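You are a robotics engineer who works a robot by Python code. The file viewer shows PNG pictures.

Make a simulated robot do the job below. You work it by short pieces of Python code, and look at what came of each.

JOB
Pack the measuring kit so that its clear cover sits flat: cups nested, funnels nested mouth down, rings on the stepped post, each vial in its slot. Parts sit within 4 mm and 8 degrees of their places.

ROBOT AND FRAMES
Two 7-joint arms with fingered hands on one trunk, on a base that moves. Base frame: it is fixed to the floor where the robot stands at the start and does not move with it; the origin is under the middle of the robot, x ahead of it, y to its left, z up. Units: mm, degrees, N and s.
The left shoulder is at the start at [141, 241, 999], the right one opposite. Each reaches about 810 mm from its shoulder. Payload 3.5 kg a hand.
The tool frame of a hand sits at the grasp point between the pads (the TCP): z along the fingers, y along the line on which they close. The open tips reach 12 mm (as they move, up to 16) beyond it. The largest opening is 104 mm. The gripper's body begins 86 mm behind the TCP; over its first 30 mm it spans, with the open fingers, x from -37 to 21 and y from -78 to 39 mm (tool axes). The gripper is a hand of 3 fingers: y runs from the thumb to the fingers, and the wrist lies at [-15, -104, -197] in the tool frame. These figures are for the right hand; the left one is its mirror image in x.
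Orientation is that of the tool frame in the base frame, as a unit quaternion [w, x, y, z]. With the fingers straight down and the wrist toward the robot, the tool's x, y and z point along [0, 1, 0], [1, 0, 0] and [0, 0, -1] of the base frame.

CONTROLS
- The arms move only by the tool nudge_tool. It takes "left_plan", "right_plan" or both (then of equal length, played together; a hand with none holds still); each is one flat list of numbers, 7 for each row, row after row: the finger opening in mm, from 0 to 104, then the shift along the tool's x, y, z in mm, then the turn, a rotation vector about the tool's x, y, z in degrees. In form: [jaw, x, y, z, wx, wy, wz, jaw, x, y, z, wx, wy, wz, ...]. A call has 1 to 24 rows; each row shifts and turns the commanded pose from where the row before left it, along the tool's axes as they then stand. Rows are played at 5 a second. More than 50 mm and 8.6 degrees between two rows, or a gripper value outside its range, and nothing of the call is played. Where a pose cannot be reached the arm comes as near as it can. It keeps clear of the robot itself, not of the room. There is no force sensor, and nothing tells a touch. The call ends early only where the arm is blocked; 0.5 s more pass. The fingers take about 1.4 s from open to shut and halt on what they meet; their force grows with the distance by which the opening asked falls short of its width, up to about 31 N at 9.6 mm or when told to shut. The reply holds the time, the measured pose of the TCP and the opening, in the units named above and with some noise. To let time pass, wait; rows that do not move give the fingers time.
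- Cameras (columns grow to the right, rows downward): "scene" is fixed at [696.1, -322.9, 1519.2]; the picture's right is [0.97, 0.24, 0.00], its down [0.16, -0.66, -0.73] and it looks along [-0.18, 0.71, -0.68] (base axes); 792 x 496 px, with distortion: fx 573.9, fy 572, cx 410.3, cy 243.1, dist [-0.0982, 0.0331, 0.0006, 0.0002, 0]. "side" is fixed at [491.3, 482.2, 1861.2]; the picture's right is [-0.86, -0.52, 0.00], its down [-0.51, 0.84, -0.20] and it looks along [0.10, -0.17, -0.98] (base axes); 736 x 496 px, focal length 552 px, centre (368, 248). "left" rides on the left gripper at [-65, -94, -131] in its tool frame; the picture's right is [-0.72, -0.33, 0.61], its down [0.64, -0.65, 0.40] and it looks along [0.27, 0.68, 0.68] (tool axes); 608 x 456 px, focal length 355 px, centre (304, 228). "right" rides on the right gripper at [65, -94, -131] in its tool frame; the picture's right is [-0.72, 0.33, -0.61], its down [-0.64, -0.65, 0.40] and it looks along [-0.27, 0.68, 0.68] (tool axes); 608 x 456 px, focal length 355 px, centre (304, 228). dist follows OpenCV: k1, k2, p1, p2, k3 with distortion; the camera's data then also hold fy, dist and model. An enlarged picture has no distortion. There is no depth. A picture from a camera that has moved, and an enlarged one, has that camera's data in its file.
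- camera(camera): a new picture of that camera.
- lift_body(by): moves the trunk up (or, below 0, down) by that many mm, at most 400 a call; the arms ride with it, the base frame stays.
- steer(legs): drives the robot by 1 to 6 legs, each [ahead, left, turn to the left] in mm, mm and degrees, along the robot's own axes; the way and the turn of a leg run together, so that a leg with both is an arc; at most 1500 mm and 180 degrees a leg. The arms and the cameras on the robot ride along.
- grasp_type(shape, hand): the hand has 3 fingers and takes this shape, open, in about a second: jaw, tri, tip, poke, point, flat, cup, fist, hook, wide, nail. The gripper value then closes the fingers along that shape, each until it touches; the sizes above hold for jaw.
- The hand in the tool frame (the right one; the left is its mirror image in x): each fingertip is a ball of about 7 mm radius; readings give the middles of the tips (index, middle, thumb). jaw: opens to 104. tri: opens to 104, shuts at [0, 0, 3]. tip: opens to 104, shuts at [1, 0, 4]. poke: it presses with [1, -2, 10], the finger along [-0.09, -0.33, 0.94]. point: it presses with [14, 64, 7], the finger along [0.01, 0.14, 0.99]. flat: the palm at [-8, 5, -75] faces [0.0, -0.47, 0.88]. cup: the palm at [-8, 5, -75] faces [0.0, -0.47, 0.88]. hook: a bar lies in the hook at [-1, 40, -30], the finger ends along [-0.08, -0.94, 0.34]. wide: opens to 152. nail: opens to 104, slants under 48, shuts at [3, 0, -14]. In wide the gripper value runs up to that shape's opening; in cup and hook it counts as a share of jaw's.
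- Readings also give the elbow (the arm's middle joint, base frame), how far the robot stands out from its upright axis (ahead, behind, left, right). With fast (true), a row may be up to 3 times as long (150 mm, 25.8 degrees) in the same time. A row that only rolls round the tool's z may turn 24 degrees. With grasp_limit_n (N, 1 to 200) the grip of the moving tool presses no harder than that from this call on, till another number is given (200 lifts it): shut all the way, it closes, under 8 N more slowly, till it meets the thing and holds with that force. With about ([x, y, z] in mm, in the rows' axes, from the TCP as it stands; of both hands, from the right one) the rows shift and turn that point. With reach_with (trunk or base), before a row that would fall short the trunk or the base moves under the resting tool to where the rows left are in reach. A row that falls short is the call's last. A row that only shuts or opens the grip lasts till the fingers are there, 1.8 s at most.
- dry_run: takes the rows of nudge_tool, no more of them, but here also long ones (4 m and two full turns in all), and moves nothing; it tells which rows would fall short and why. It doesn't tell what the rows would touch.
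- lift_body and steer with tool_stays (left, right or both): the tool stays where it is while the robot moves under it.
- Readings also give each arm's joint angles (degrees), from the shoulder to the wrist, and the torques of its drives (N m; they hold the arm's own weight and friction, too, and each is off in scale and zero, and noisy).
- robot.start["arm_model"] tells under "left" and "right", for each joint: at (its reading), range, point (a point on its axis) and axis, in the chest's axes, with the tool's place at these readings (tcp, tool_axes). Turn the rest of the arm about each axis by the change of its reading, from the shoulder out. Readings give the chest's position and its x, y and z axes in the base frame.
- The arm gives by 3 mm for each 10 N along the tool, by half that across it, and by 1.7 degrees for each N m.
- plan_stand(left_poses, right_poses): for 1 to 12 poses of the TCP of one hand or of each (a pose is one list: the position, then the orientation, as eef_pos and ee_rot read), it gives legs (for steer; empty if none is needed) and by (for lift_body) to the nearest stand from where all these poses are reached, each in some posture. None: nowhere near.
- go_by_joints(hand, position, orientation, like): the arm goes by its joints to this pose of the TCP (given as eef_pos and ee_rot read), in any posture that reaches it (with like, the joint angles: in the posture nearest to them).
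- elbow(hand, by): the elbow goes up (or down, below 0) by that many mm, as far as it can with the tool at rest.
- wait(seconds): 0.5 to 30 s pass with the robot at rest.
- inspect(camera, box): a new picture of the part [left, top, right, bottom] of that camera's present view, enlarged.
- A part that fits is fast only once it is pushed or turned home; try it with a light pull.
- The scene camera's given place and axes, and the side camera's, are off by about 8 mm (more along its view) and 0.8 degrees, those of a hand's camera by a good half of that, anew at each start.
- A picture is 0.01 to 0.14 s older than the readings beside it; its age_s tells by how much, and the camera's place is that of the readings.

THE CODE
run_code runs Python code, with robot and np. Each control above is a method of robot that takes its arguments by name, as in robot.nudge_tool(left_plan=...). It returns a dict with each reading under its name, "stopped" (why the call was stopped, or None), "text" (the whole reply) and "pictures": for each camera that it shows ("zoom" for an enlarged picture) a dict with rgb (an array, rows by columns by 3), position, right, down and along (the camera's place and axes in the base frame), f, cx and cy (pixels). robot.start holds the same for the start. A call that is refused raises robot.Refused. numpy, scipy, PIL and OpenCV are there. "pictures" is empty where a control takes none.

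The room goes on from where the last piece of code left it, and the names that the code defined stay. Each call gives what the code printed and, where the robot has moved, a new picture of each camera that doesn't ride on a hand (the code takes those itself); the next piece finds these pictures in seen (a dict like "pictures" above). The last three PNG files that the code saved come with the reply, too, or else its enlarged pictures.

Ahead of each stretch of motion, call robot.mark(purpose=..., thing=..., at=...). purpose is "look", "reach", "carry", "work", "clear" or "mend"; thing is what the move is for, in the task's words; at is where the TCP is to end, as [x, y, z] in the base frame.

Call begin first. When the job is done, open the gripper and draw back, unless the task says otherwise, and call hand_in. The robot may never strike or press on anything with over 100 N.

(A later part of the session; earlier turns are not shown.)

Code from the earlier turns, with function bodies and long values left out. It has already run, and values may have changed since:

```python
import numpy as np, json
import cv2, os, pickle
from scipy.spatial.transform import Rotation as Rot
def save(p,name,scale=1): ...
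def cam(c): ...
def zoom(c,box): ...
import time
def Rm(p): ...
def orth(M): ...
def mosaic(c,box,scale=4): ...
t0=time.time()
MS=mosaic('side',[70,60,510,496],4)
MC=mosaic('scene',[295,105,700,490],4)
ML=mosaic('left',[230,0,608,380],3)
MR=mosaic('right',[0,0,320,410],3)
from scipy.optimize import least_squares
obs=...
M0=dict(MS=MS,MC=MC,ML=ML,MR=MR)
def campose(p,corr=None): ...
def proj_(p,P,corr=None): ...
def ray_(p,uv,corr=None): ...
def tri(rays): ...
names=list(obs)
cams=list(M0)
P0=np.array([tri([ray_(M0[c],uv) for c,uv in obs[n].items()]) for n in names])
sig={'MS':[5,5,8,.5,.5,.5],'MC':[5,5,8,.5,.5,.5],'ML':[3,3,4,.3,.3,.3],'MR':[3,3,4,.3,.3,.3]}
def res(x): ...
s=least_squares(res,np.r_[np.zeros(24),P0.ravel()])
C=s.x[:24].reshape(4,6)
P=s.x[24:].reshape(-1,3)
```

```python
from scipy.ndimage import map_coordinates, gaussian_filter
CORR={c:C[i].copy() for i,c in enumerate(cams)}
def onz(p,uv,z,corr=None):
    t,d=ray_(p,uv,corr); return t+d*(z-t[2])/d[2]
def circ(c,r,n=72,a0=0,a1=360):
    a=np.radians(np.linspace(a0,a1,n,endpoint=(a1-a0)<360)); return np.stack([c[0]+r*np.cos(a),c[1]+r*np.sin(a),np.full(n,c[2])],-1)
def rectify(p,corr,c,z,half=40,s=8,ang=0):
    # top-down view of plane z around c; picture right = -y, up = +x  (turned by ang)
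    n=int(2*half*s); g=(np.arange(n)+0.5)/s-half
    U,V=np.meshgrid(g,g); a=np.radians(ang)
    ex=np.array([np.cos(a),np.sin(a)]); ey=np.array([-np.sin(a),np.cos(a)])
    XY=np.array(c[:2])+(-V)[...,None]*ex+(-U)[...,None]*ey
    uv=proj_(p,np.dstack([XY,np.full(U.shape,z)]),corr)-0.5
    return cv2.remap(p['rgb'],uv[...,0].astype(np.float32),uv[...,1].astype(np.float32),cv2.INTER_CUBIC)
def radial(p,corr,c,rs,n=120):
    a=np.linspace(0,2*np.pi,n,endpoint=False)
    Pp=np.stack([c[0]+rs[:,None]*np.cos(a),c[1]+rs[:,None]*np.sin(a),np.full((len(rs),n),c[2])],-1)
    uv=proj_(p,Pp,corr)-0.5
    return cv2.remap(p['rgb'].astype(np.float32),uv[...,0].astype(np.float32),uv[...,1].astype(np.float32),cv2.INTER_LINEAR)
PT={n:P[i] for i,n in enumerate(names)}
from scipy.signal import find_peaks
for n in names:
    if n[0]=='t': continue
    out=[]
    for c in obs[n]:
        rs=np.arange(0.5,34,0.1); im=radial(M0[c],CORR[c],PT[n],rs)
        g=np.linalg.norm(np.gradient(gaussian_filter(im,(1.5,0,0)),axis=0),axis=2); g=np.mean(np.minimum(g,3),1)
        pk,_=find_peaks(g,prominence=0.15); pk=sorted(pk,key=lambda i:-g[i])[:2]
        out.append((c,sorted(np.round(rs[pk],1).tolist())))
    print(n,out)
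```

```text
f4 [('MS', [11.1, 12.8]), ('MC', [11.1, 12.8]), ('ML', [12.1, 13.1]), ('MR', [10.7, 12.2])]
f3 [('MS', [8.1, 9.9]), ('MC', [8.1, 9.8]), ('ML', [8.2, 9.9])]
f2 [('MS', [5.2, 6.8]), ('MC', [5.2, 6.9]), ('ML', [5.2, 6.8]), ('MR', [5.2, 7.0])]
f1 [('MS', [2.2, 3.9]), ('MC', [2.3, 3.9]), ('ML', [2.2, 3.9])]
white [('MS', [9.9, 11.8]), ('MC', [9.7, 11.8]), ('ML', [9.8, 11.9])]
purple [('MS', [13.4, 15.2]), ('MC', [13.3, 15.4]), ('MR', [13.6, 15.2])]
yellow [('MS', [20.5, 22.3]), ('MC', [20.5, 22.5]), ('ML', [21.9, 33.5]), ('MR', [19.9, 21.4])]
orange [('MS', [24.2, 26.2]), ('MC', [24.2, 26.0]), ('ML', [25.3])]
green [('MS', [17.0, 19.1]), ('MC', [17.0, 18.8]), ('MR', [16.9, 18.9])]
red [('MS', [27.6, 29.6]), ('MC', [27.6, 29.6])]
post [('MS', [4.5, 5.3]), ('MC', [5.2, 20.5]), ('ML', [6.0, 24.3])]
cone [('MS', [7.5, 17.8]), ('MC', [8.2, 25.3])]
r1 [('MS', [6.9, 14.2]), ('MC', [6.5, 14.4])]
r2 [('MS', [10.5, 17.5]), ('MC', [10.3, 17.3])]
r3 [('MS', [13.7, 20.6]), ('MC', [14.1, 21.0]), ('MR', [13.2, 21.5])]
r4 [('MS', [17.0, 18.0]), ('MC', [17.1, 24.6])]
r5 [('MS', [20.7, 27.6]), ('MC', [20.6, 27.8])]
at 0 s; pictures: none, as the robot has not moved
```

```python
def edges(p,corr,c,r,w=0.8,n=72,a0=0,a1=360,thr=1.5,sm=1.0):
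    a=np.radians(np.linspace(a0,a1,n,endpoint=(a1-a0)<360))
    rs=np.arange(r-w-0.5,r+w+0.5,0.05)
    out=[]
    img=p['rgb'].astype(np.float32)
    acc=0
    for da in (-0.5,0,0.5):
        aa=a+da/max(r,3)
        Pp=np.stack([c[0]+rs[:,None]*np.cos(aa),c[1]+rs[:,None]*np.sin(aa),np.full((len(rs),n),c[2])],-1)
        uv=proj_(p,Pp,corr)-0.5
        acc=acc+cv2.remap(img,uv[...,0].astype(np.float32),uv[...,1].astype(np.float32),cv2.INTER_CUBIC,borderMode=cv2.BORDER_REPLICATE)
    im=acc/3
    g=np.linalg.norm(np.gradient(gaussian_filter(im,(3*sm,0,0)),axis=0),axis=2)*20
    H,W=img.shape[:2]
    for j in range(n):
        pk,_=find_peaks(g[:,j],height=thr*10)
        pk=[i for i in pk if abs(rs[i]-r)<=w]
        if not pk: continue
        i=max(pk,key=lambda i:g[i,j])
        u=proj_(p,[c[0]+rs[i]*np.cos(a[j]),c[1]+rs[i]*np.sin(a[j]),c[2]],corr)
        if 2<u[0]<W-2 and 2<u[1]<H-2: out.append(u)
    return np.array(out).reshape(-1,2)
def onz_many(p,UV,z,corr=None):
    R,t=campose(p,corr); d=np.c_[(UV[:,0]-p['cx'])/p['f'],(UV[:,1]-p['cy'])/p['f'],np.ones(len(UV))]@R
    return t+d*((z-t[2])/d[:,2])[:,None]
RAD={'f4':[11.2,12.9],'f3':[8.2,9.9],'f2':[5.2,6.9],'f1':[2.2,3.9],'white':[9.9,11.8],'purple':[13.4,15.3],'green':[17,18.9],'yellow':[20.5,22.4],'orange':[24.2,26.0],'red':[27.6,29.6],
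 'r1':[6.8,14.1],'r2':[10.3,17.4],'r3':[13.7,20.8],'r4':[17.1,24.3],'r5':[20.6,27.7]}
def ring_arcs(p,corr,c):
    t=campose(p,corr)[1]; az=np.degrees(np.arctan2(t[1]-c[1],t[0]-c[0])); return az
cn=list(RAD)
for it in range(3):
    E=[]
    for n in cn:
        for c in obs[n]:
            az=ring_arcs(M0[c],CORR[c],PT[n])
            for k,r in enumerate(RAD[n]):
                if n[0]=='r' and n!='red':
                    a0,a1=((az-75,az+75) if k==0 else (az+105,az+255))
                    e=edges(M0[c],CORR[c],PT[n],r,w=0.9,n=30,a0=a0,a1=a1)
                else: e=edges(M0[c],CORR[c],PT[n],r,w=0.85 if it<2 else 0.6,n=48)
                if len(e): E.append((n,c,k,e))
    def res2(x):
        Cc=x[:24].reshape(4,6); Q=x[24:24+5*len(cn)].reshape(-1,5); r=[]
        for n,c,k,e in E:
            q=Q[cn.index(n)]; X=onz_many(M0[c],e,q[2],Cc[cams.index(c)])
            d=(np.hypot(X[:,0]-q[0],X[:,1]-q[1])-q[3+k])/0.3
            r.append(np.sign(d)*np.sqrt(2*(np.sqrt(1+d*d)-1))*0.5)
        for i,c in enumerate(cams): r.append(Cc[i]/sig[c])
        z=np.array([Q[cn.index(n),2] for n in ['r1','r2','r3','r4','r5']]); r.append((z-z.mean())/0.1)
        T=x[24+5*len(cn):].reshape(-1,3)
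        for i,n in enumerate(['tNR','tFR','tFL']):
            for c,uv in obs[n].items(): r.append((proj_(M0[c],T[i],Cc[cams.index(c)])-uv)/2)
        r.append((T[:,2]-T[:,2].mean())/0.5)
        return np.concatenate(r)
    x0=np.r_[np.concatenate([CORR[c] for c in cams]),np.concatenate([np.r_[PT[n],RAD[n]] for n in cn]),PT['tNR'],PT['tFR'],PT['tFL']]
    s=least_squares(res2,x0,x_scale='jac',max_nfev=25)
    for i,c in enumerate(cams): CORR[c]=s.x[6*i:6*i+6]
    Q=s.x[24:24+5*len(cn)].reshape(-1,5)
    for i,n in enumerate(cn): PT[n]=Q[i,:3]; RAD[n]=list(Q[i,3:])
    for i,n in enumerate(['tNR','tFR','tFL']): PT[n]=s.x[24+5*len(cn):].reshape(-1,3)[i]
    print(it,s.cost,len(s.fun))
print(CORR)
for n in cn: print(n,PT[n],np.array(RAD[n]))
print(PT['tNR'],PT['tFR'],PT['tFL'])
```

```text
0 173.4754189654743 3731
1 72.70424485657136 3765
2 44.82486879668008 3765
{'MS': array([ 5.29, -2.91,  3.67,  0.18, -0.08, -0.14]), 'MC': array([ 0.67, -4.98, -4.2 ,  0.42,  0.05,  0.1 ]), 'ML': array([ 1.47,  1.79,  0.22, -0.24, -0.26, -0.31]), 'MR': array([ 0.29, -2.45,  2.28, -0.35, -0.11,  0.25])}
f4 [721.2  186.25 866.53] [11.14 12.83]
f3 [548.17 340.01 862.56] [8.18 9.88]
f2 [562.35 138.11 858.62] [5.25 6.92]
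f1 [496.79 420.55 854.66] [2.27 3.97]
white [468.8  341.27 848.71] [ 9.78 11.85]
purple [491.6  131.55 852.63] [13.34 15.35]
green [755.72 102.11 856.6 ] [16.88 18.9 ]
yellow [604.15 221.13 860.5 ] [20.45 22.39]
orange [510.36 229.74 864.46] [24.   25.98]
red [782.82 680.12 868.38] [27.53 29.57]
r1 [873.2  618.25 814.18] [ 6.98 13.71]
r2 [900.42 472.63 814.17] [10.44 17.22]
r3 [649.33  98.92 814.18] [13.83 20.63]
r4 [497.97 543.86 814.17] [17.49 24.18]
r5 [855.2  163.41 814.17] [20.73 27.51]
[456.18  41.79 803.89] [965.4   75.34 803.35] [917.56 801.63 803.62]
at 0 s; pictures: none, as the robot has not moved
```

```python
def T2(a,b,ca='MS',cb='MC'):
    rays=[ray_(M0[ca],a,CORR[ca]),ray_(M0[cb],b,CORR[cb])]
    X=tri(rays); return X,np.round([np.linalg.norm(np.cross(X-t,d)) for t,d in rays],2)
def scanz(c0,rr,zs,views,arcs=None,M=None,CO=None):
    M=M or M0; CO=CO or CORR
    # edge strength for circle (r,z) about a known axis
    out=np.zeros((len(zs),len(rr)))
    for c in views:
        az=ring_arcs(M[c],CO[c],c0)
        for i,z in enumerate(zs):
            im=radial(M[c],CO[c],[c0[0],c0[1],z],rr,n=120)
            g=np.linalg.norm(np.gradient(gaussian_filter(im,(1,0,0)),axis=0),axis=2)
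            a=np.arange(120)*3.0
            if arcs is not None:
                m=np.abs((a-az-arcs[0]+180)%360-180)<arcs[1]; g=g[:,m]
            out[i]+=np.minimum(g,2).mean(1)
    return out
ZT1=zoom('side',[212,195,335,278]); ZT2=zoom('side',[212,262,335,345])
ZT3=zoom('scene',[462,198,594,281]); ZT4=zoom('scene',[482,250,614,333])
im=np.vstack([ZT1['rgb'],ZT2['rgb']]); save(np.clip(im*1.5,0,255).astype(np.uint8),'a.png',1.5)
im=np.vstack([ZT3['rgb'],ZT4['rgb']]); save(np.clip(im*1.7,0,255).astype(np.uint8),'b.png',1.5)
print(T2((760,639),(1118,673)),T2((754,821),(1026,618)),T2((735,988),(965,513)))
print('tray corners',T2((998,586),(897,887)),T2((677,553),(1278,829)),T2((597,1081),(1043,428)),T2((936,1115),(726,469)))
print('cover', T2((567,1229),(990,259)),T2((1067,1478),(497,215)),T2((402,1540),(989,101)),T2((610,1225),(968,376)),T2((1074,1461),(495,331)))
```

```text
(array([788.73, 361.09, 871.29]), array([0.06, 0.06])) (array([755.19, 431.75, 827.31]), array([0.68, 0.68])) (array([722.24, 502.77, 820.05]), array([0.36, 0.36]))
tray corners (array([718.16, 273.26, 821.06]), array([0.98, 0.98])) (array([862.2, 339.8, 821.3]), array([0.08, 0.08])) (array([752.98, 571.78, 821.93]), array([0.22, 0.22])) (array([609.82, 504.1 , 822.27]), array([0.59, 0.59]))
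cover (array([714.72, 626.38, 876.48]), array([0.34, 0.34])) (array([474.32, 602.89, 877.58]), array([0.55, 0.55])) (array([701.96, 768.36, 878.13]), array([0.34, 0.34])) (array([714.74, 625.4 , 805.37]), array([0.17, 0.17])) (array([473.91, 604.16, 804.91]), array([0.07, 0.07]))
at 0 s; pictures: a.png, b.png
```

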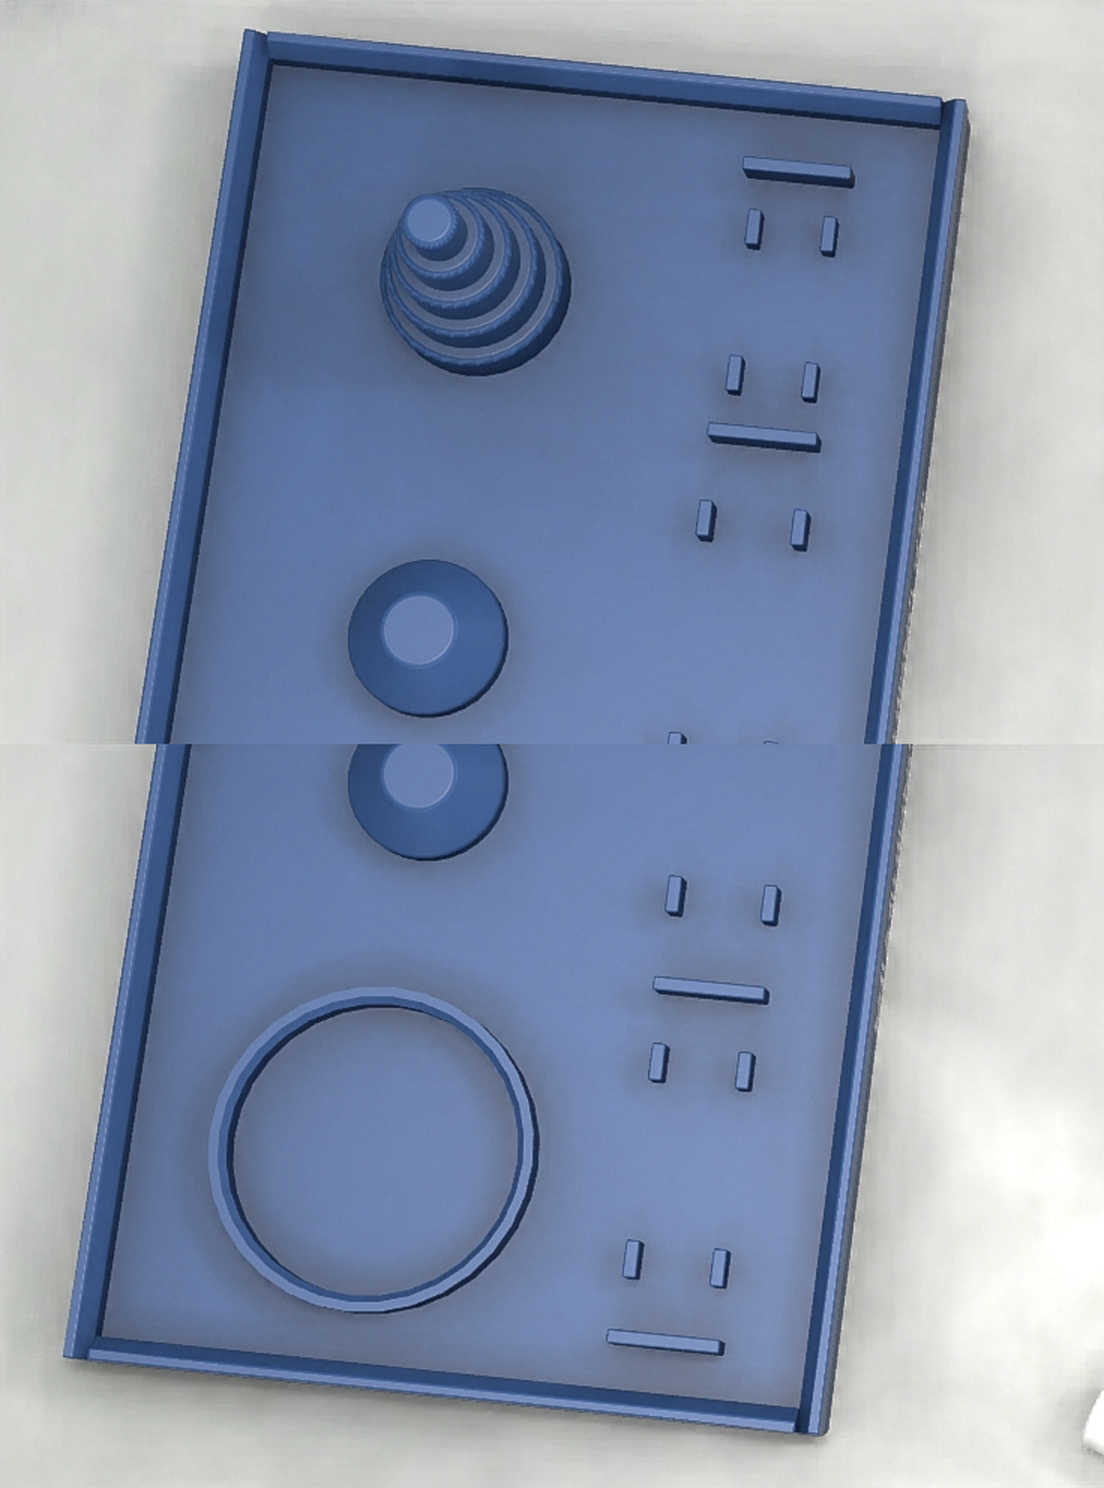

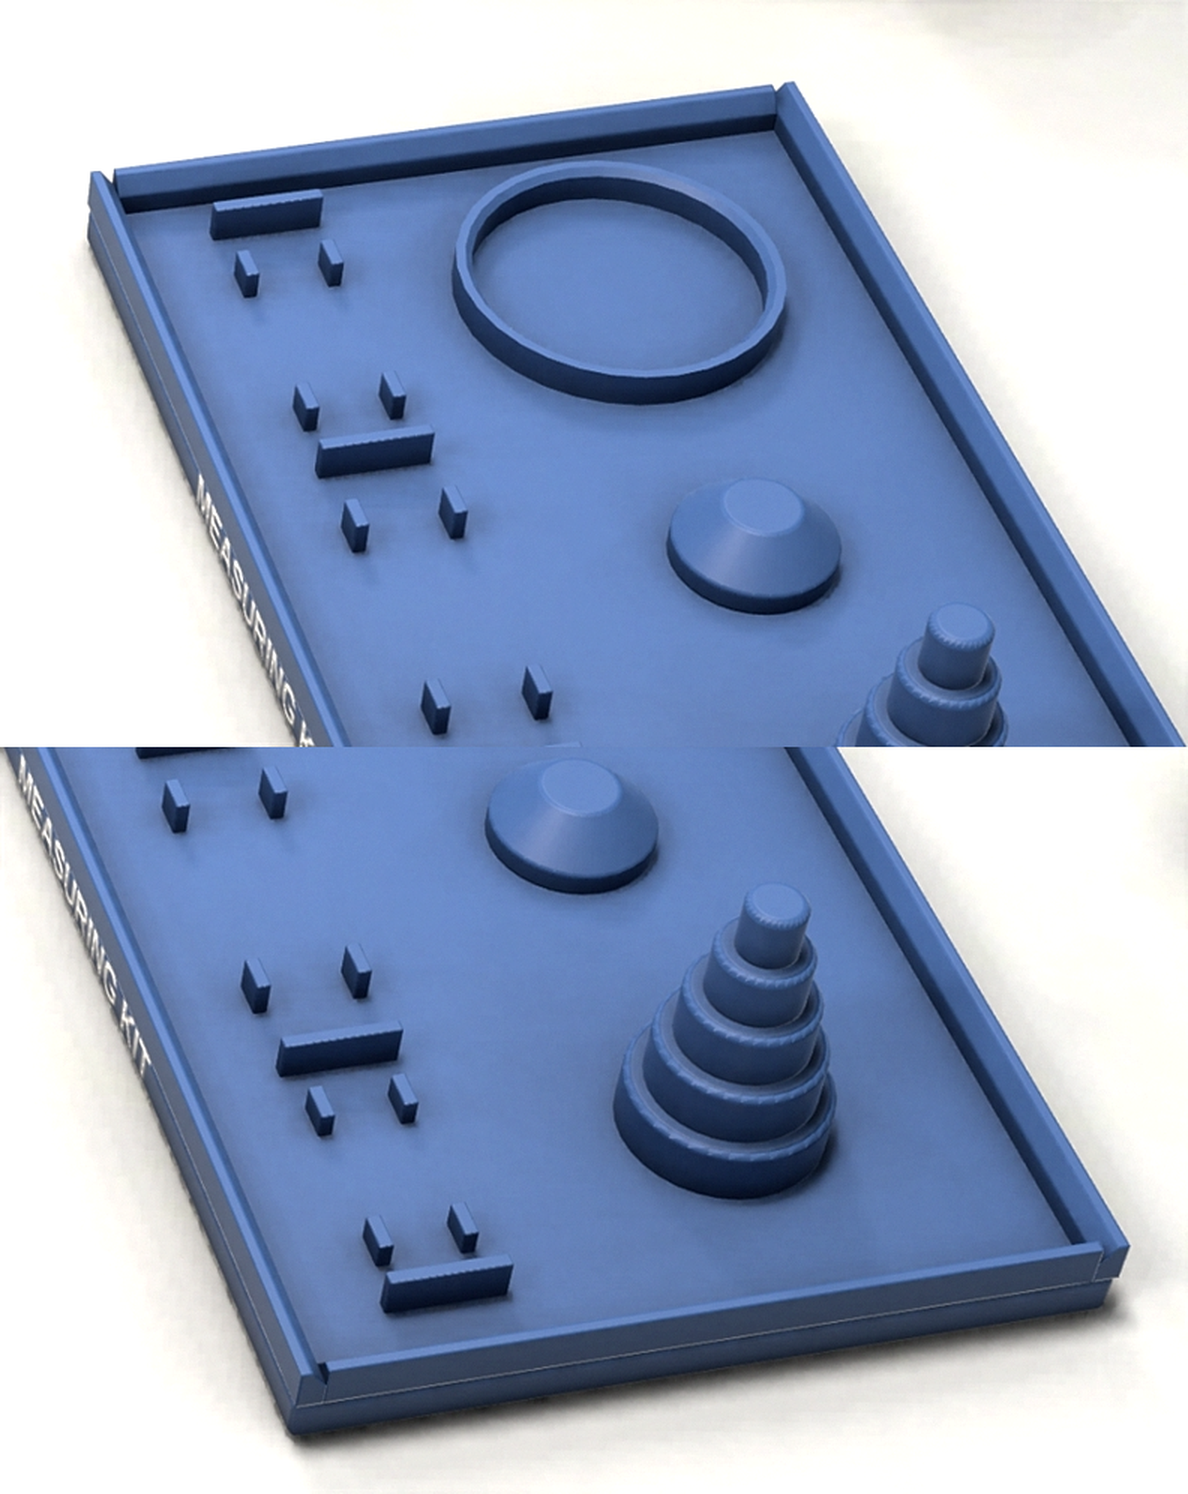

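```python
h1=ZT1['rgb'].shape[0]*1.5; h3=ZT3['rgb'].shape[0]*1.5
def TZ(a,b):
    pa,ua=(ZT1,(a[0]/1.5,a[1]/1.5)) if a[1]<h1 else (ZT2,(a[0]/1.5,(a[1]-h1)/1.5))
    pb,ub=(ZT3,(b[0]/1.5,b[1]/1.5)) if b[1]<h3 else (ZT4,(b[0]/1.5,(b[1]-h3)/1.5))
    rays=[ray_(pa,np.array(ua)+0.33,CORR['MS']),ray_(pb,np.array(ub)+0.33,CORR['MC'])]
    X=tri(rays); return X,np.round(np.linalg.norm(np.cross(X-rays[0][0],rays[0][1])),2)
F=dict(barA=((797,167),(448,1266)),A1o=((752,227),(461,1217)),A1i=((827,234),(376,1229)),A2o=((733,372),(402,1086)),A2i=((809,380),(319,1098)),
barB=((762.5,433.5),(341.5,1036)),B1o=((704,519),(356,956)),B1i=((799,528),(254,968)),B2o=((674,893),(537,678)),B2i=((769,903),(434,690)),
barC=((710,987.5),(377,436.5)),C1o=((657,1061),(392,383)),C1i=((743,1070),(305,394)),C2o=((632,1258),(330,250)),C2i=((719,1267),(245,261)),barD=((665,1340.5),(267.5,199)),
post=((427,219),(777,904)),cone=((418,629),(762,503)),
flFR=((273,66),(1074,1246)),flFL=((103,1334),(776,131)), topFR=((245,29),(1130,1247)),topFL=((63,1356),(794,82)),topNL=((822,1433),(91,172)),topNR=((964,100),(299,1378)))
FP={}
for k,v in F.items():
    FP[k],e=TZ(*v); print(k,FP[k],e)
bars=np.array([FP[k] for k in ['barA','barB','barC','barD']]); d=bars[-1]-bars[0]; print(np.degrees(np.arctan2(d[1],d[0])),np.linalg.norm(np.diff(bars,axis=0),axis=1))
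for k in ['A1','A2','B1','B2','C1','C2']: print(k,np.linalg.norm(FP[k+'o']-FP[k+'i']),(FP[k+'o']+FP[k+'i'])/2)
Zs=[zoom('side',[200,135,323,218]),zoom('side',[300,300,423,383])]
save(np.vstack([z['rgb'] for z in Zs]),'a.png',1.5)
Zc=[zoom('scene',[560,300,692,383]),zoom('scene',[355,195,487,278])]
save(np.vstack([z['rgb'] for z in Zc]),'b.png',1.5)
```

```text
barA [742.14 304.45 822.32] 0.04
A1o [743.9  320.18 818.72] 0.33
A1i [729.04 313.19 819.02] 0.36
A2o [730.08 349.54 819.41] 0.26
A2i [715.18 342.64 819.43] 0.19
barB [717.32 357.94 821.08] 0.04
B1o [717.95 380.06 820.79] 0.12
B1i [699.3  371.36 821.53] 0.17
B2o [712.84 423.95 774.23] 6.66
B2i [693.18 415.08 774.78] 6.34
barC [679.5  438.37 821.78] 0.22
C1o [680.73 457.08 819.9 ] 0.1
C1i [664.09 449.37 820.04] 0.19
C2o [662.99 494.47 820.21] 0.05
C2i [646.33 486.7  820.21] 0.15
barD [647.87 505.3  822.02] 0.2
post [789.11 361.05 871.69] 0.31
cone [755.64 431.7  827.53] 0.01
flFR [853.83 342.97 816.04] 0.28
flFL [750.97 564.86 813.28] 0.33
topFR [862.12 339.86 821.58] 0.09
topFL [753.19 572.13 821.72] 0.08
topNL [610.03 504.64 822.15] 0.45
topNR [719.11 272.89 821.23] 0.26
115.14464950861573 [58.97 88.88 74.03]
A1 16.419138236823347 [736.47 316.69 818.87]
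A2 16.419092844365245 [722.63 346.09 819.42]
B1 20.597379267557393 [708.62 375.71 821.16]
B2 21.57461833987707 [703.01 419.52 774.5 ]
C1 18.33843987485424 [672.41 453.22 819.97]
C2 18.386229765899145 [654.66 490.58 820.21]
at 0 s; pictures: a.png, b.png
```

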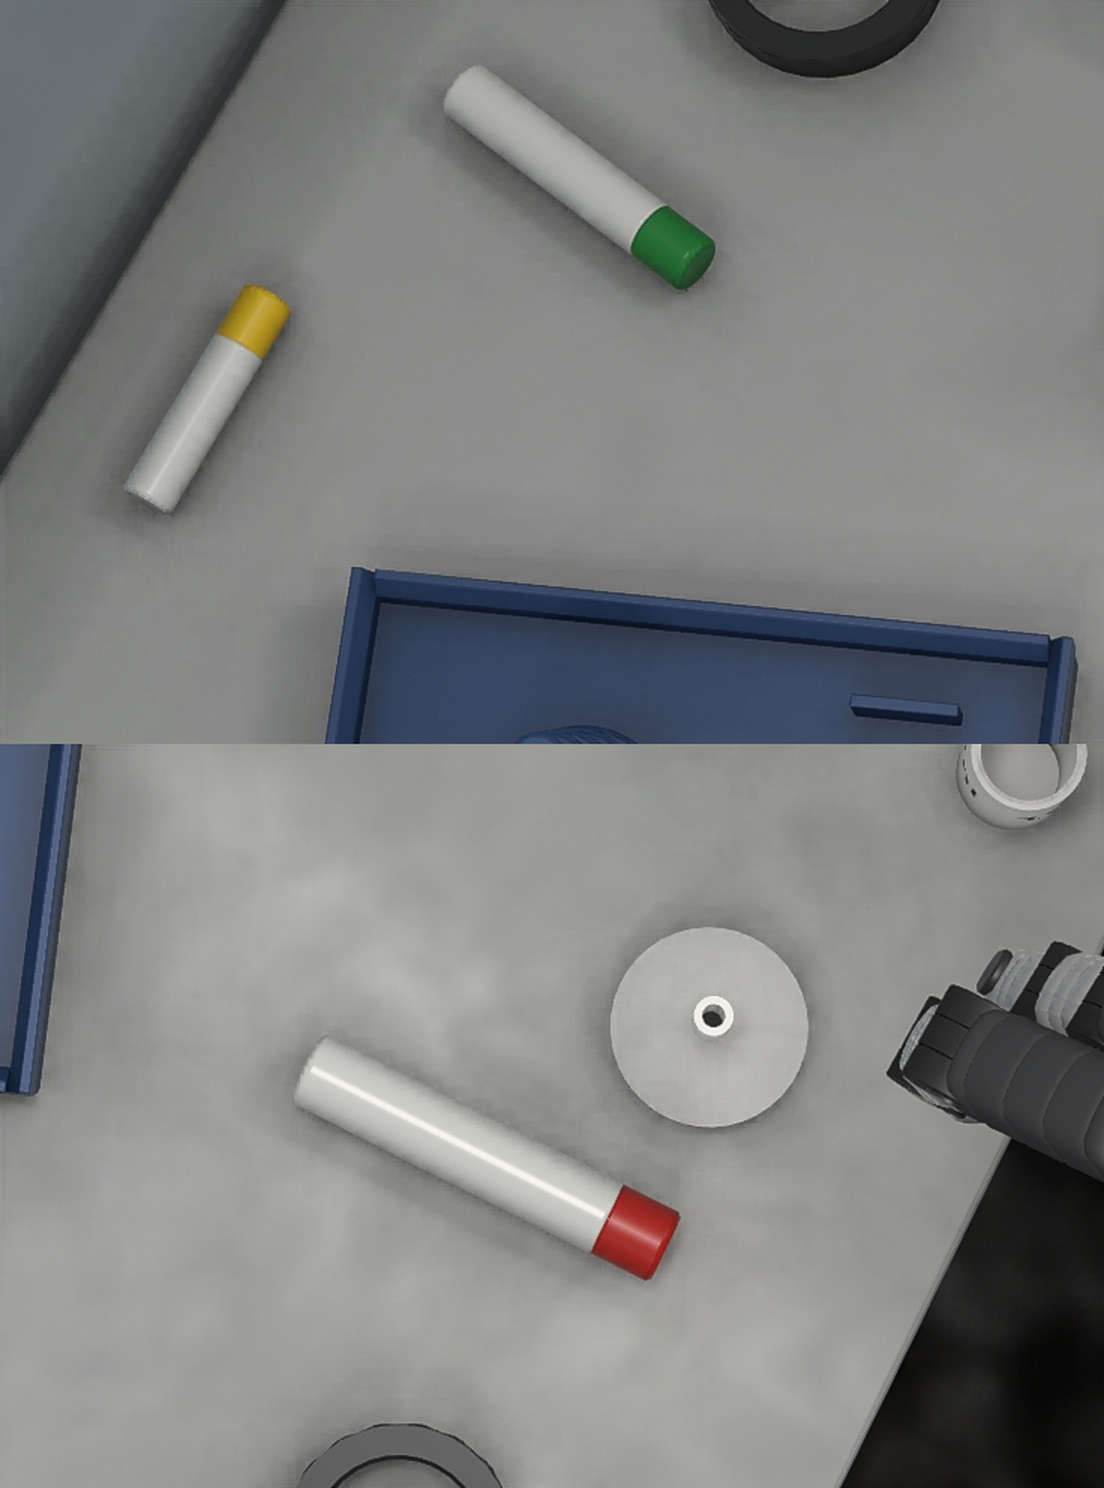

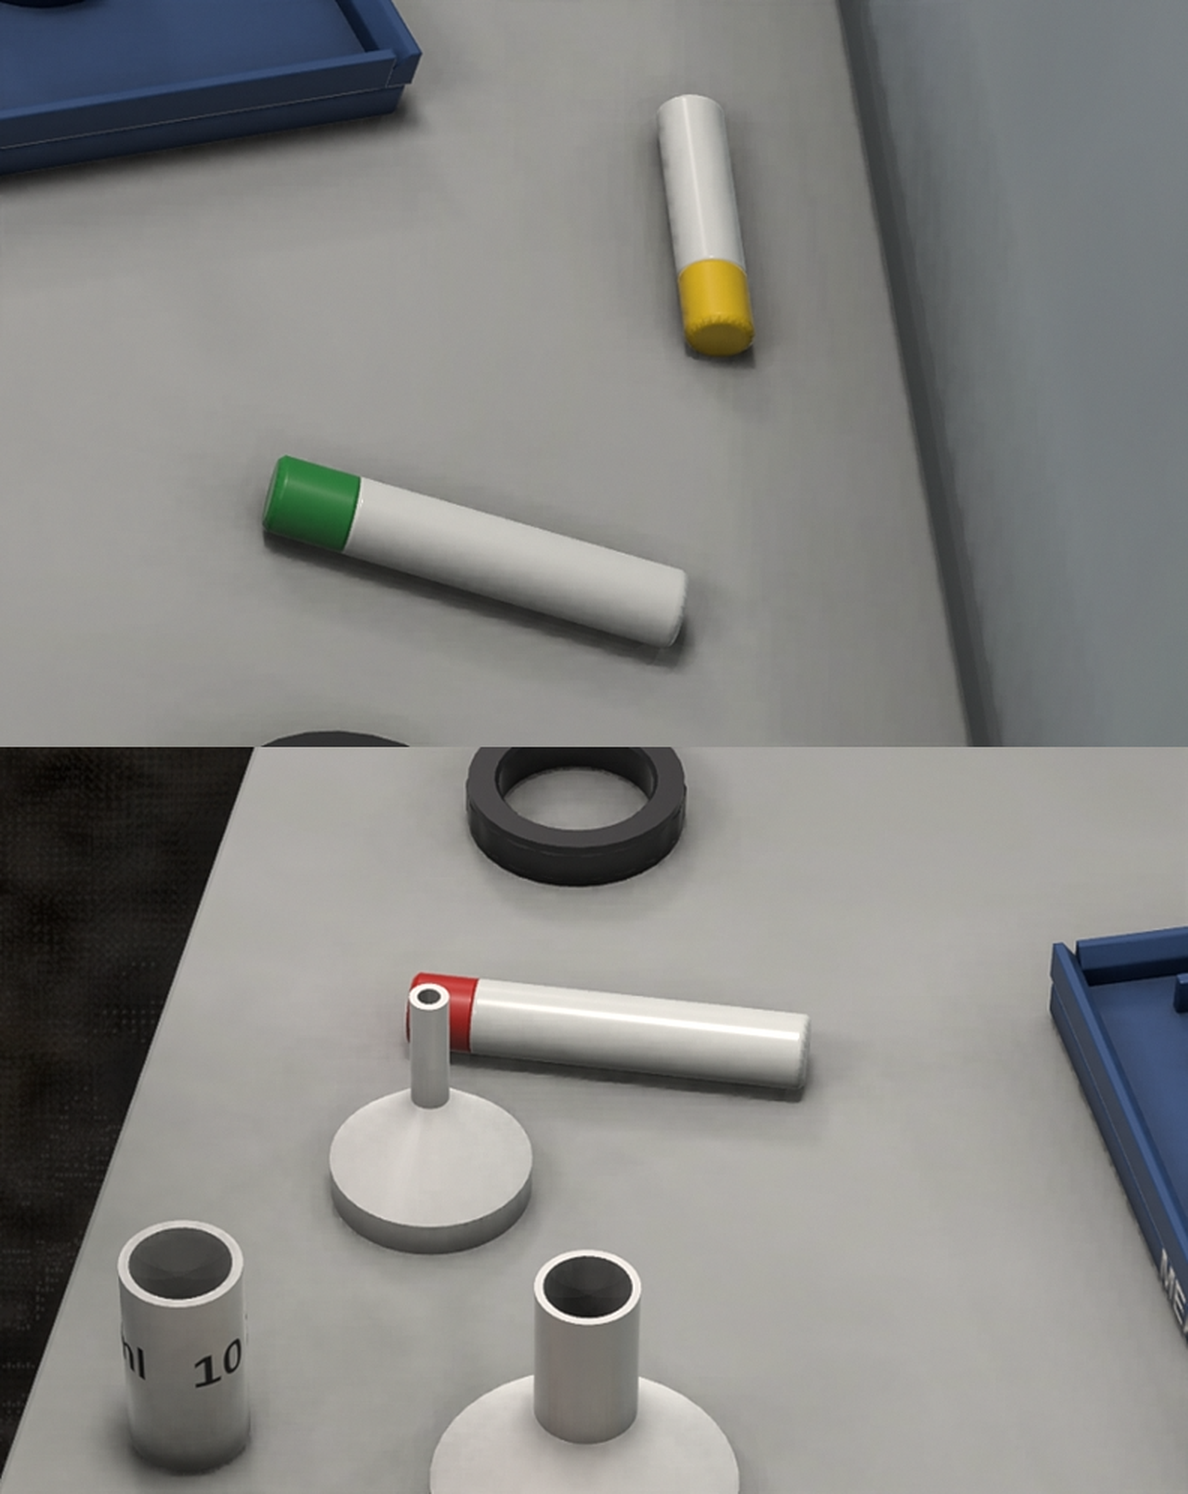

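```python
FP['B2o'],e=TZ((674,893),(453,497)); FP['B2i'],e2=TZ((769,903),(354,510)); print(FP['B2o'],FP['B2i'],e,e2)
def TV(ia,a,ib,b):
    rays=[ray_(Zs[ia],np.array([a[0],a[1]-ia*h1])/1.5+0.33,CORR['MS']),ray_(Zc[ib],np.array([b[0],b[1]-ib*h3])/1.5+0.33,CORR['MC'])]
    X=tri(rays); return X
VI={}
for n,(i,a,b,c_,d_) in dict(yellow=(0,(267,296),(720,333),(149,500),(690,118)),green=(0,(697,267),(273,494),(463,85),(677,608)),red=(1,(665,1246),(410,1008),(310,1071),(804,1052))).items():
    A=TV(i,a,i,b); B=TV(i,c_,i,d_); VI[n]=(A,B); print(n,A,B,(A+B)/2,np.linalg.norm(A-B),np.degrees(np.arctan2(*(A-B)[[1,0]])))
def bestz(n,r,z0,z1,view,arc=(0,60)):
    zs=np.arange(z0,z1,0.1); az=ring_arcs(M0[view],CORR[view],PT[n])
    a=np.radians(az+arc[0]+np.linspace(-arc[1],arc[1],40))
    Pp=np.stack([np.broadcast_to(PT[n][0]+r*np.cos(a),(len(zs),40)),np.broadcast_to(PT[n][1]+r*np.sin(a),(len(zs),40)),np.broadcast_to(zs[:,None],(len(zs),40))],-1)
    uv=proj_(M0[view],Pp,CORR[view])-0.5
    im=cv2.remap(M0[view]['rgb'].astype(np.float32),uv[...,0].astype(np.float32),uv[...,1].astype(np.float32),cv2.INTER_CUBIC).mean(1)
    g=np.linalg.norm(np.gradient(gaussian_filter(im,(2,0)),axis=0),axis=1); pk,_=find_peaks(g,prominence=0.1)
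    return [(round(zs[i],1),round(float(g[i]),1)) for i in sorted(pk,key=lambda i:-g[i])[:3]]
for n in ['r1','r2','r3','r4','r5','red','orange','yellow','green','purple','white']:
    print(n,bestz(n,RAD[n][1],798,811,'MC'))
for n,v in [('orange','MS'),('yellow','MS'),('orange','ML'),('purple','MR'),('red','MS'),('green','MS')]:
    print('floor',n,v,bestz(n,RAD[n][0],798,818,v,(180,40)))
for n in ['f1','f2','f3','f4']:
    rr=np.arange(15,38,0.1); zs=np.arange(802,816,0.2)
    S=scanz(PT[n],rr,zs,['MS','MC']); i,j=np.unravel_index(S.argmax(),S.shape)
    print(n,'skirt top',zs[i],rr[j],'bottom',bestz(n,rr[j],798,808,'MC'),'spout base',bestz(n,RAD[n][1],815,850,'MC'))
```

```text
[696.62 425.27 821.28] [678.14 416.73 821.36] 0.07 0.17
yellow [917.11 295.84 810.09] [914.21 348.42 808.23] [915.66 322.13 809.16] 52.68490304159209 -86.83893847455478
green [839.25 240.74 809.24] [906.77 231.99 811.14] [873.01 236.36 810.19] 68.11571789396548 172.61469112927256
red [481.28 464.   811.24] [563.96 471.42 810.35] [522.62 467.71 810.8 ] 83.01626618730849 -174.87109411680794
r1 [(np.float64(803.4), 17.2), (np.float64(802.2), 2.1), (np.float64(804.8), 2.0)]
r2 [(np.float64(803.6), 16.3), (np.float64(804.9), 2.2), (np.float64(802.3), 1.9)]
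r3 [(np.float64(803.7), 5.3), (np.float64(798.5), 2.5), (np.float64(805.3), 1.0)]
r4 [(np.float64(803.6), 18.2), (np.float64(805.0), 2.5), (np.float64(802.3), 1.7)]
r5 [(np.float64(803.6), 10.4), (np.float64(799.0), 1.6), (np.float64(800.8), 1.4)]
red [(np.float64(804.1), 8.8), (np.float64(802.4), 1.9), (np.float64(805.5), 1.2)]
orange [(np.float64(804.1), 1.5), (np.float64(800.8), 1.0), (np.float64(810.3), 0.7)]
yellow [(np.float64(801.4), 1.0), (np.float64(810.3), 0.8), (np.float64(804.3), 0.6)]
green [(np.float64(804.3), 2.1), (np.float64(801.1), 0.8), (np.float64(809.2), 0.6)]
purple [(np.float64(804.2), 2.6), (np.float64(801.5), 1.5), (np.float64(805.6), 0.7)]
white [(np.float64(801.4), 2.3), (np.float64(804.1), 2.3), (np.float64(810.1), 0.9)]
floor orange MS [(np.float64(807.1), 3.3), (np.float64(810.5), 0.5), (np.float64(803.9), 0.4)]
floor yellow MS [(np.float64(806.9), 3.6), (np.float64(804.2), 0.5), (np.float64(809.9), 0.5)]
floor orange ML [(np.float64(806.9), 4.7), (np.float64(805.8), 0.8), (np.float64(799.1), 0.7)]
floor purple MR [(np.float64(807.0), 1.2), (np.float64(808.7), 0.4), (np.float64(799.5), 0.3)]
floor red MS [(np.float64(807.0), 2.6), (np.float64(805.0), 0.4), (np.float64(809.2), 0.3)]
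floor green MS [(np.float64(806.9), 2.4), (np.float64(805.1), 0.4), (np.float64(809.1), 0.3)]
f1 skirt top 810.800000000002 20.69999999999998 bottom [(np.float64(803.3), 12.3), (np.float64(804.6), 1.7), (np.float64(800.5), 1.2)] spout base [(np.float64(828.0), 15.6), (np.float64(829.3), 2.0), (np.float64(826.8), 2.0)]
f2 skirt top 811.6000000000022 25.29999999999996 bottom [(np.float64(800.5), 4.3), (np.float64(803.3), 1.2), (np.float64(807.4), 0.8)] spout base [(np.float64(829.5), 5.3), (np.float64(830.8), 1.2), (np.float64(819.1), 0.5)]
f3 skirt top 811.4000000000021 29.699999999999946 bottom [(np.float64(803.5), 9.2), (np.float64(800.9), 1.6), (np.float64(804.9), 1.6)] spout base [(np.float64(831.0), 10.6), (np.float64(832.3), 2.2), (np.float64(828.0), 1.0)]
f4 skirt top 811.6000000000022 34.09999999999993 bottom [(np.float64(800.7), 2.6), (np.float64(803.3), 2.0), (np.float64(807.3), 0.8)] spout base [(np.float64(832.5), 4.8), (np.float64(833.9), 1.3), (np.float64(829.8), 0.5)]
at 0 s; pictures: none, as the robot has not moved
```

```python
ZTAB=803.7
for uv in [(1207,50),(1232,0),(0,1605),(325,1497)]: print('side z0',onz(MS,uv,0,CORR['MS']))
for uv in [(1268,0),(1290,190),(1121,1500),(1123,1600)]: print('scene z0',onz(MC,uv,0,CORR['MC']))
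print(T2((222,628),(1594,325)),T2((72,335),(1594,325)))
rs=[robot.camera(camera='right') for i in range(12)]
print(rs[0].keys())
for k in ['right_eef_pos','left_eef_pos','robot x, y, heading','chest position']:
    if k in rs[0]:
        a=np.array([r[k] for r in rs]); print(k,a.mean(0),a.std(0))
a=np.array([r['pictures']['right']['position'] for r in rs]); print(a.mean(0),a.std(0))
save(zoom('side',[440,100,736,400]),'a.png',1.5)
save(zoom('scene',[0,60,400,496]),'b.png',1.5)
save(zoom('scene',[560,0,792,260]),'c.png',1.5)
```

```text
side z0 [1006.68 -418.71    0.  ]
side z0 [1012.69 -473.77    0.  ]
side z0 [1138.63 1234.61    0.  ]
side z0 [ 964.41 1034.59    0.  ]
scene z0 [1047.29 2591.77    0.  ]
scene z0 [1072.33 2135.62    0.  ]
scene z0 [949.36 470.66   0.  ]
scene z0 [953.66 402.37   0.  ]
(array([945.18, 483.31, 983.56]), array([0.42, 0.42])) (array([ 963.18,  414.43, 1060.77]), array([49.82, 49.82]))
dict_keys(['stopped', 'text', 'taken', 'pictures'])
[ 375.1  114.9 1163.9] [0. 0. 0.]
at 0 s; pictures: a.png, b.png, c.png
```

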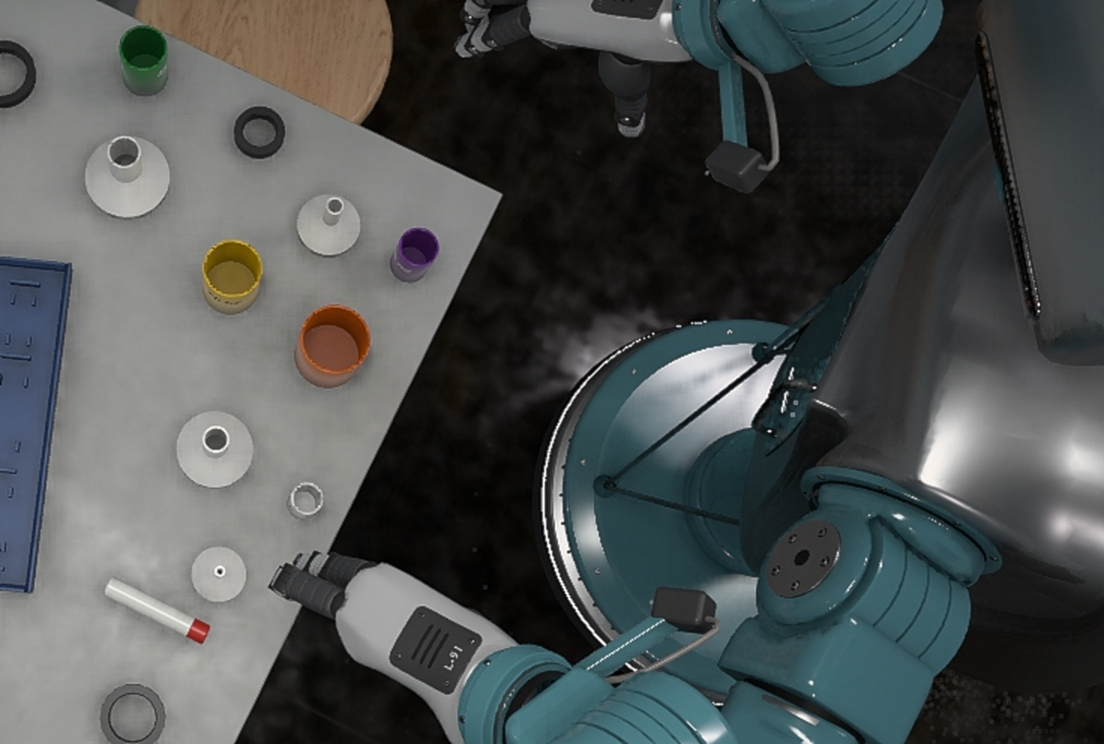

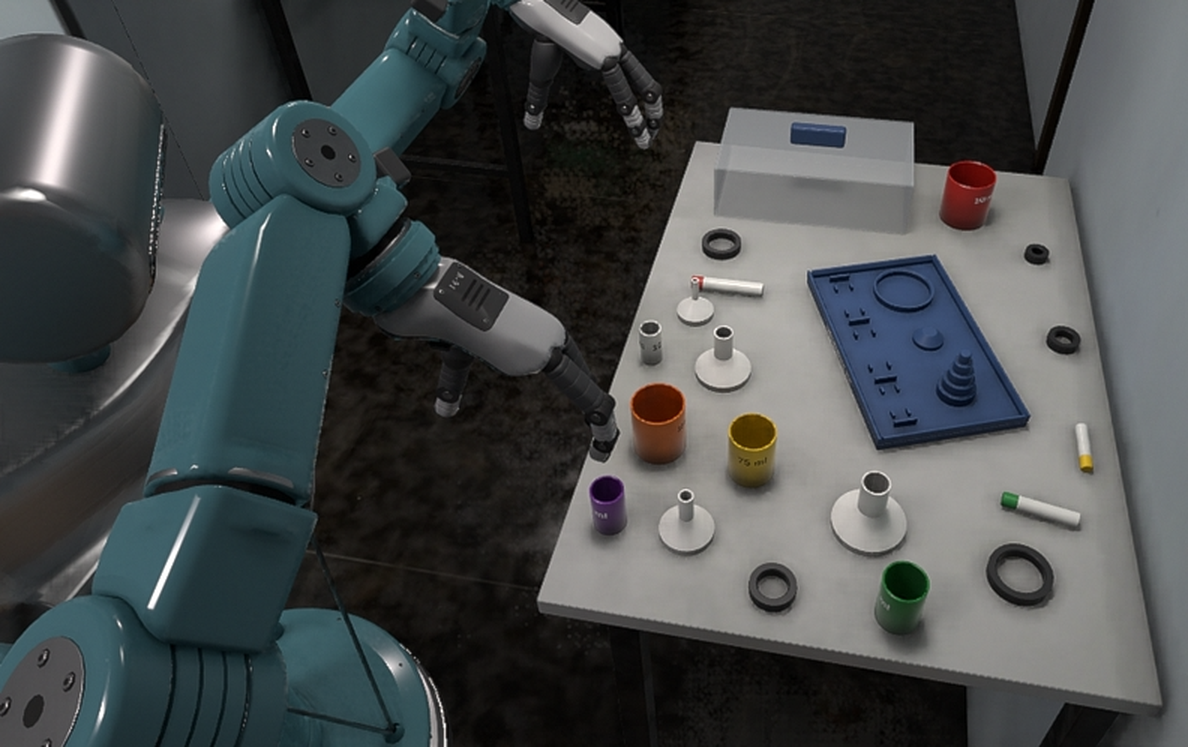

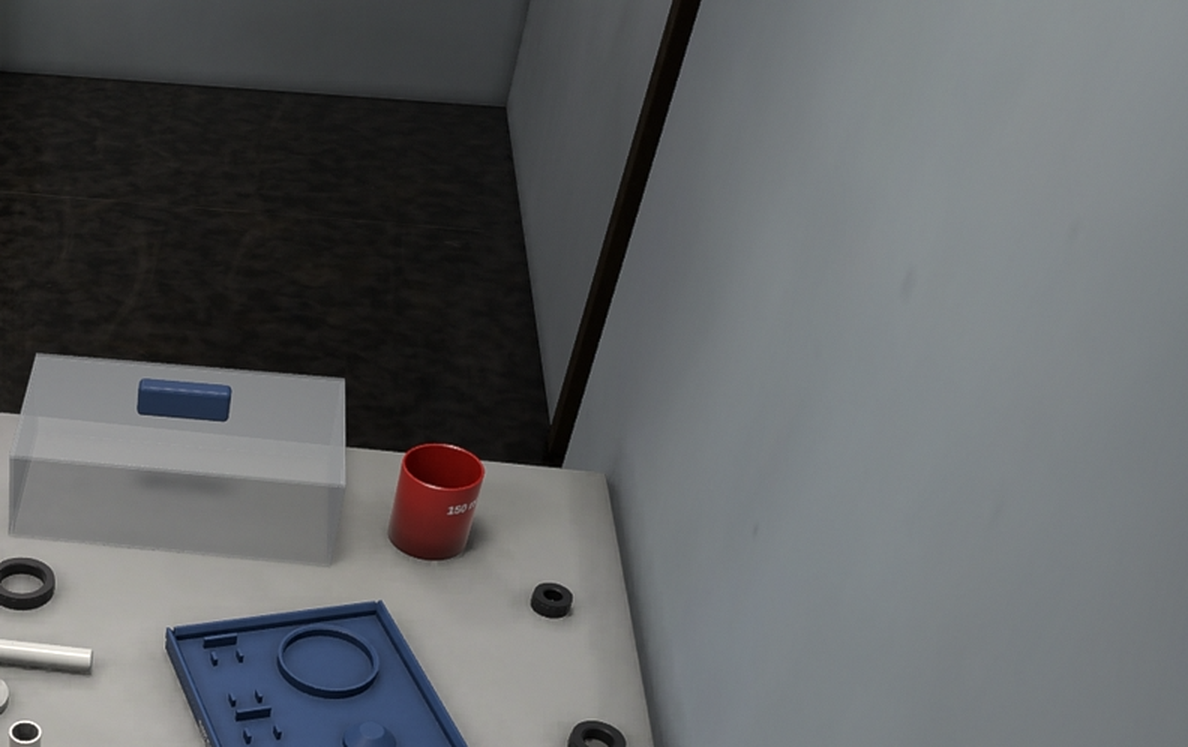

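```python
def q2R(q): return Rot.from_quat([q[1],q[2],q[3],q[0]]).as_matrix()
def R2q(R):
    q=Rot.from_matrix(R).as_quat(); return [float(q[3]),float(q[0]),float(q[1]),float(q[2])]
ST=dict(robot.start)
def toolview(p,corr,pos,R,xplane,ys=(-130,100),zs=(-170,40),s=4):
    Y,Zz=np.meshgrid(np.arange(ys[0],ys[1],1/s),np.arange(zs[0],zs[1],1/s))
    Pt=np.dstack([np.full(Y.shape,xplane),Y,Zz])@R.T+pos
    uv=proj_(p,Pt,corr)-0.5
    im=cv2.remap(p['rgb'],uv[...,0].astype(np.float32),uv[...,1].astype(np.float32),cv2.INTER_CUBIC)
    im=np.clip(255*(im/255.)**0.6,0,255).astype(np.uint8).copy()
    for y in range(-120,100,20):
        u=int((y-ys[0])*s); cv2.line(im,(u,0),(u,im.shape[0]),(255,255,0) if y==0 else (0,160,255),1); cv2.putText(im,str(y),(u+2,12),0,0.4,(255,255,0))
    for z in range(-160,40,20):
        v=int((z-zs[0])*s); cv2.line(im,(0,v),(im.shape[1],v),(255,255,0) if z==0 else (0,160,255),1); cv2.putText(im,str(z),(2,v-2),0,0.4,(255,255,0))
    return im
zr=zoom('scene',[200,190,400,345]); zl=zoom('scene',[260,30,420,150])
save(toolview(zr,CORR['MC'],np.array(ST['right_eef_pos']),q2R(ST['right_ee_rot']),-16),'a.png')
save(toolview(zl,CORR['MC'],np.array(ST['left_eef_pos']),q2R(ST['left_ee_rot']),-10),'b.png')
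```

```text
at 0 s; pictures: a.png, b.png
```

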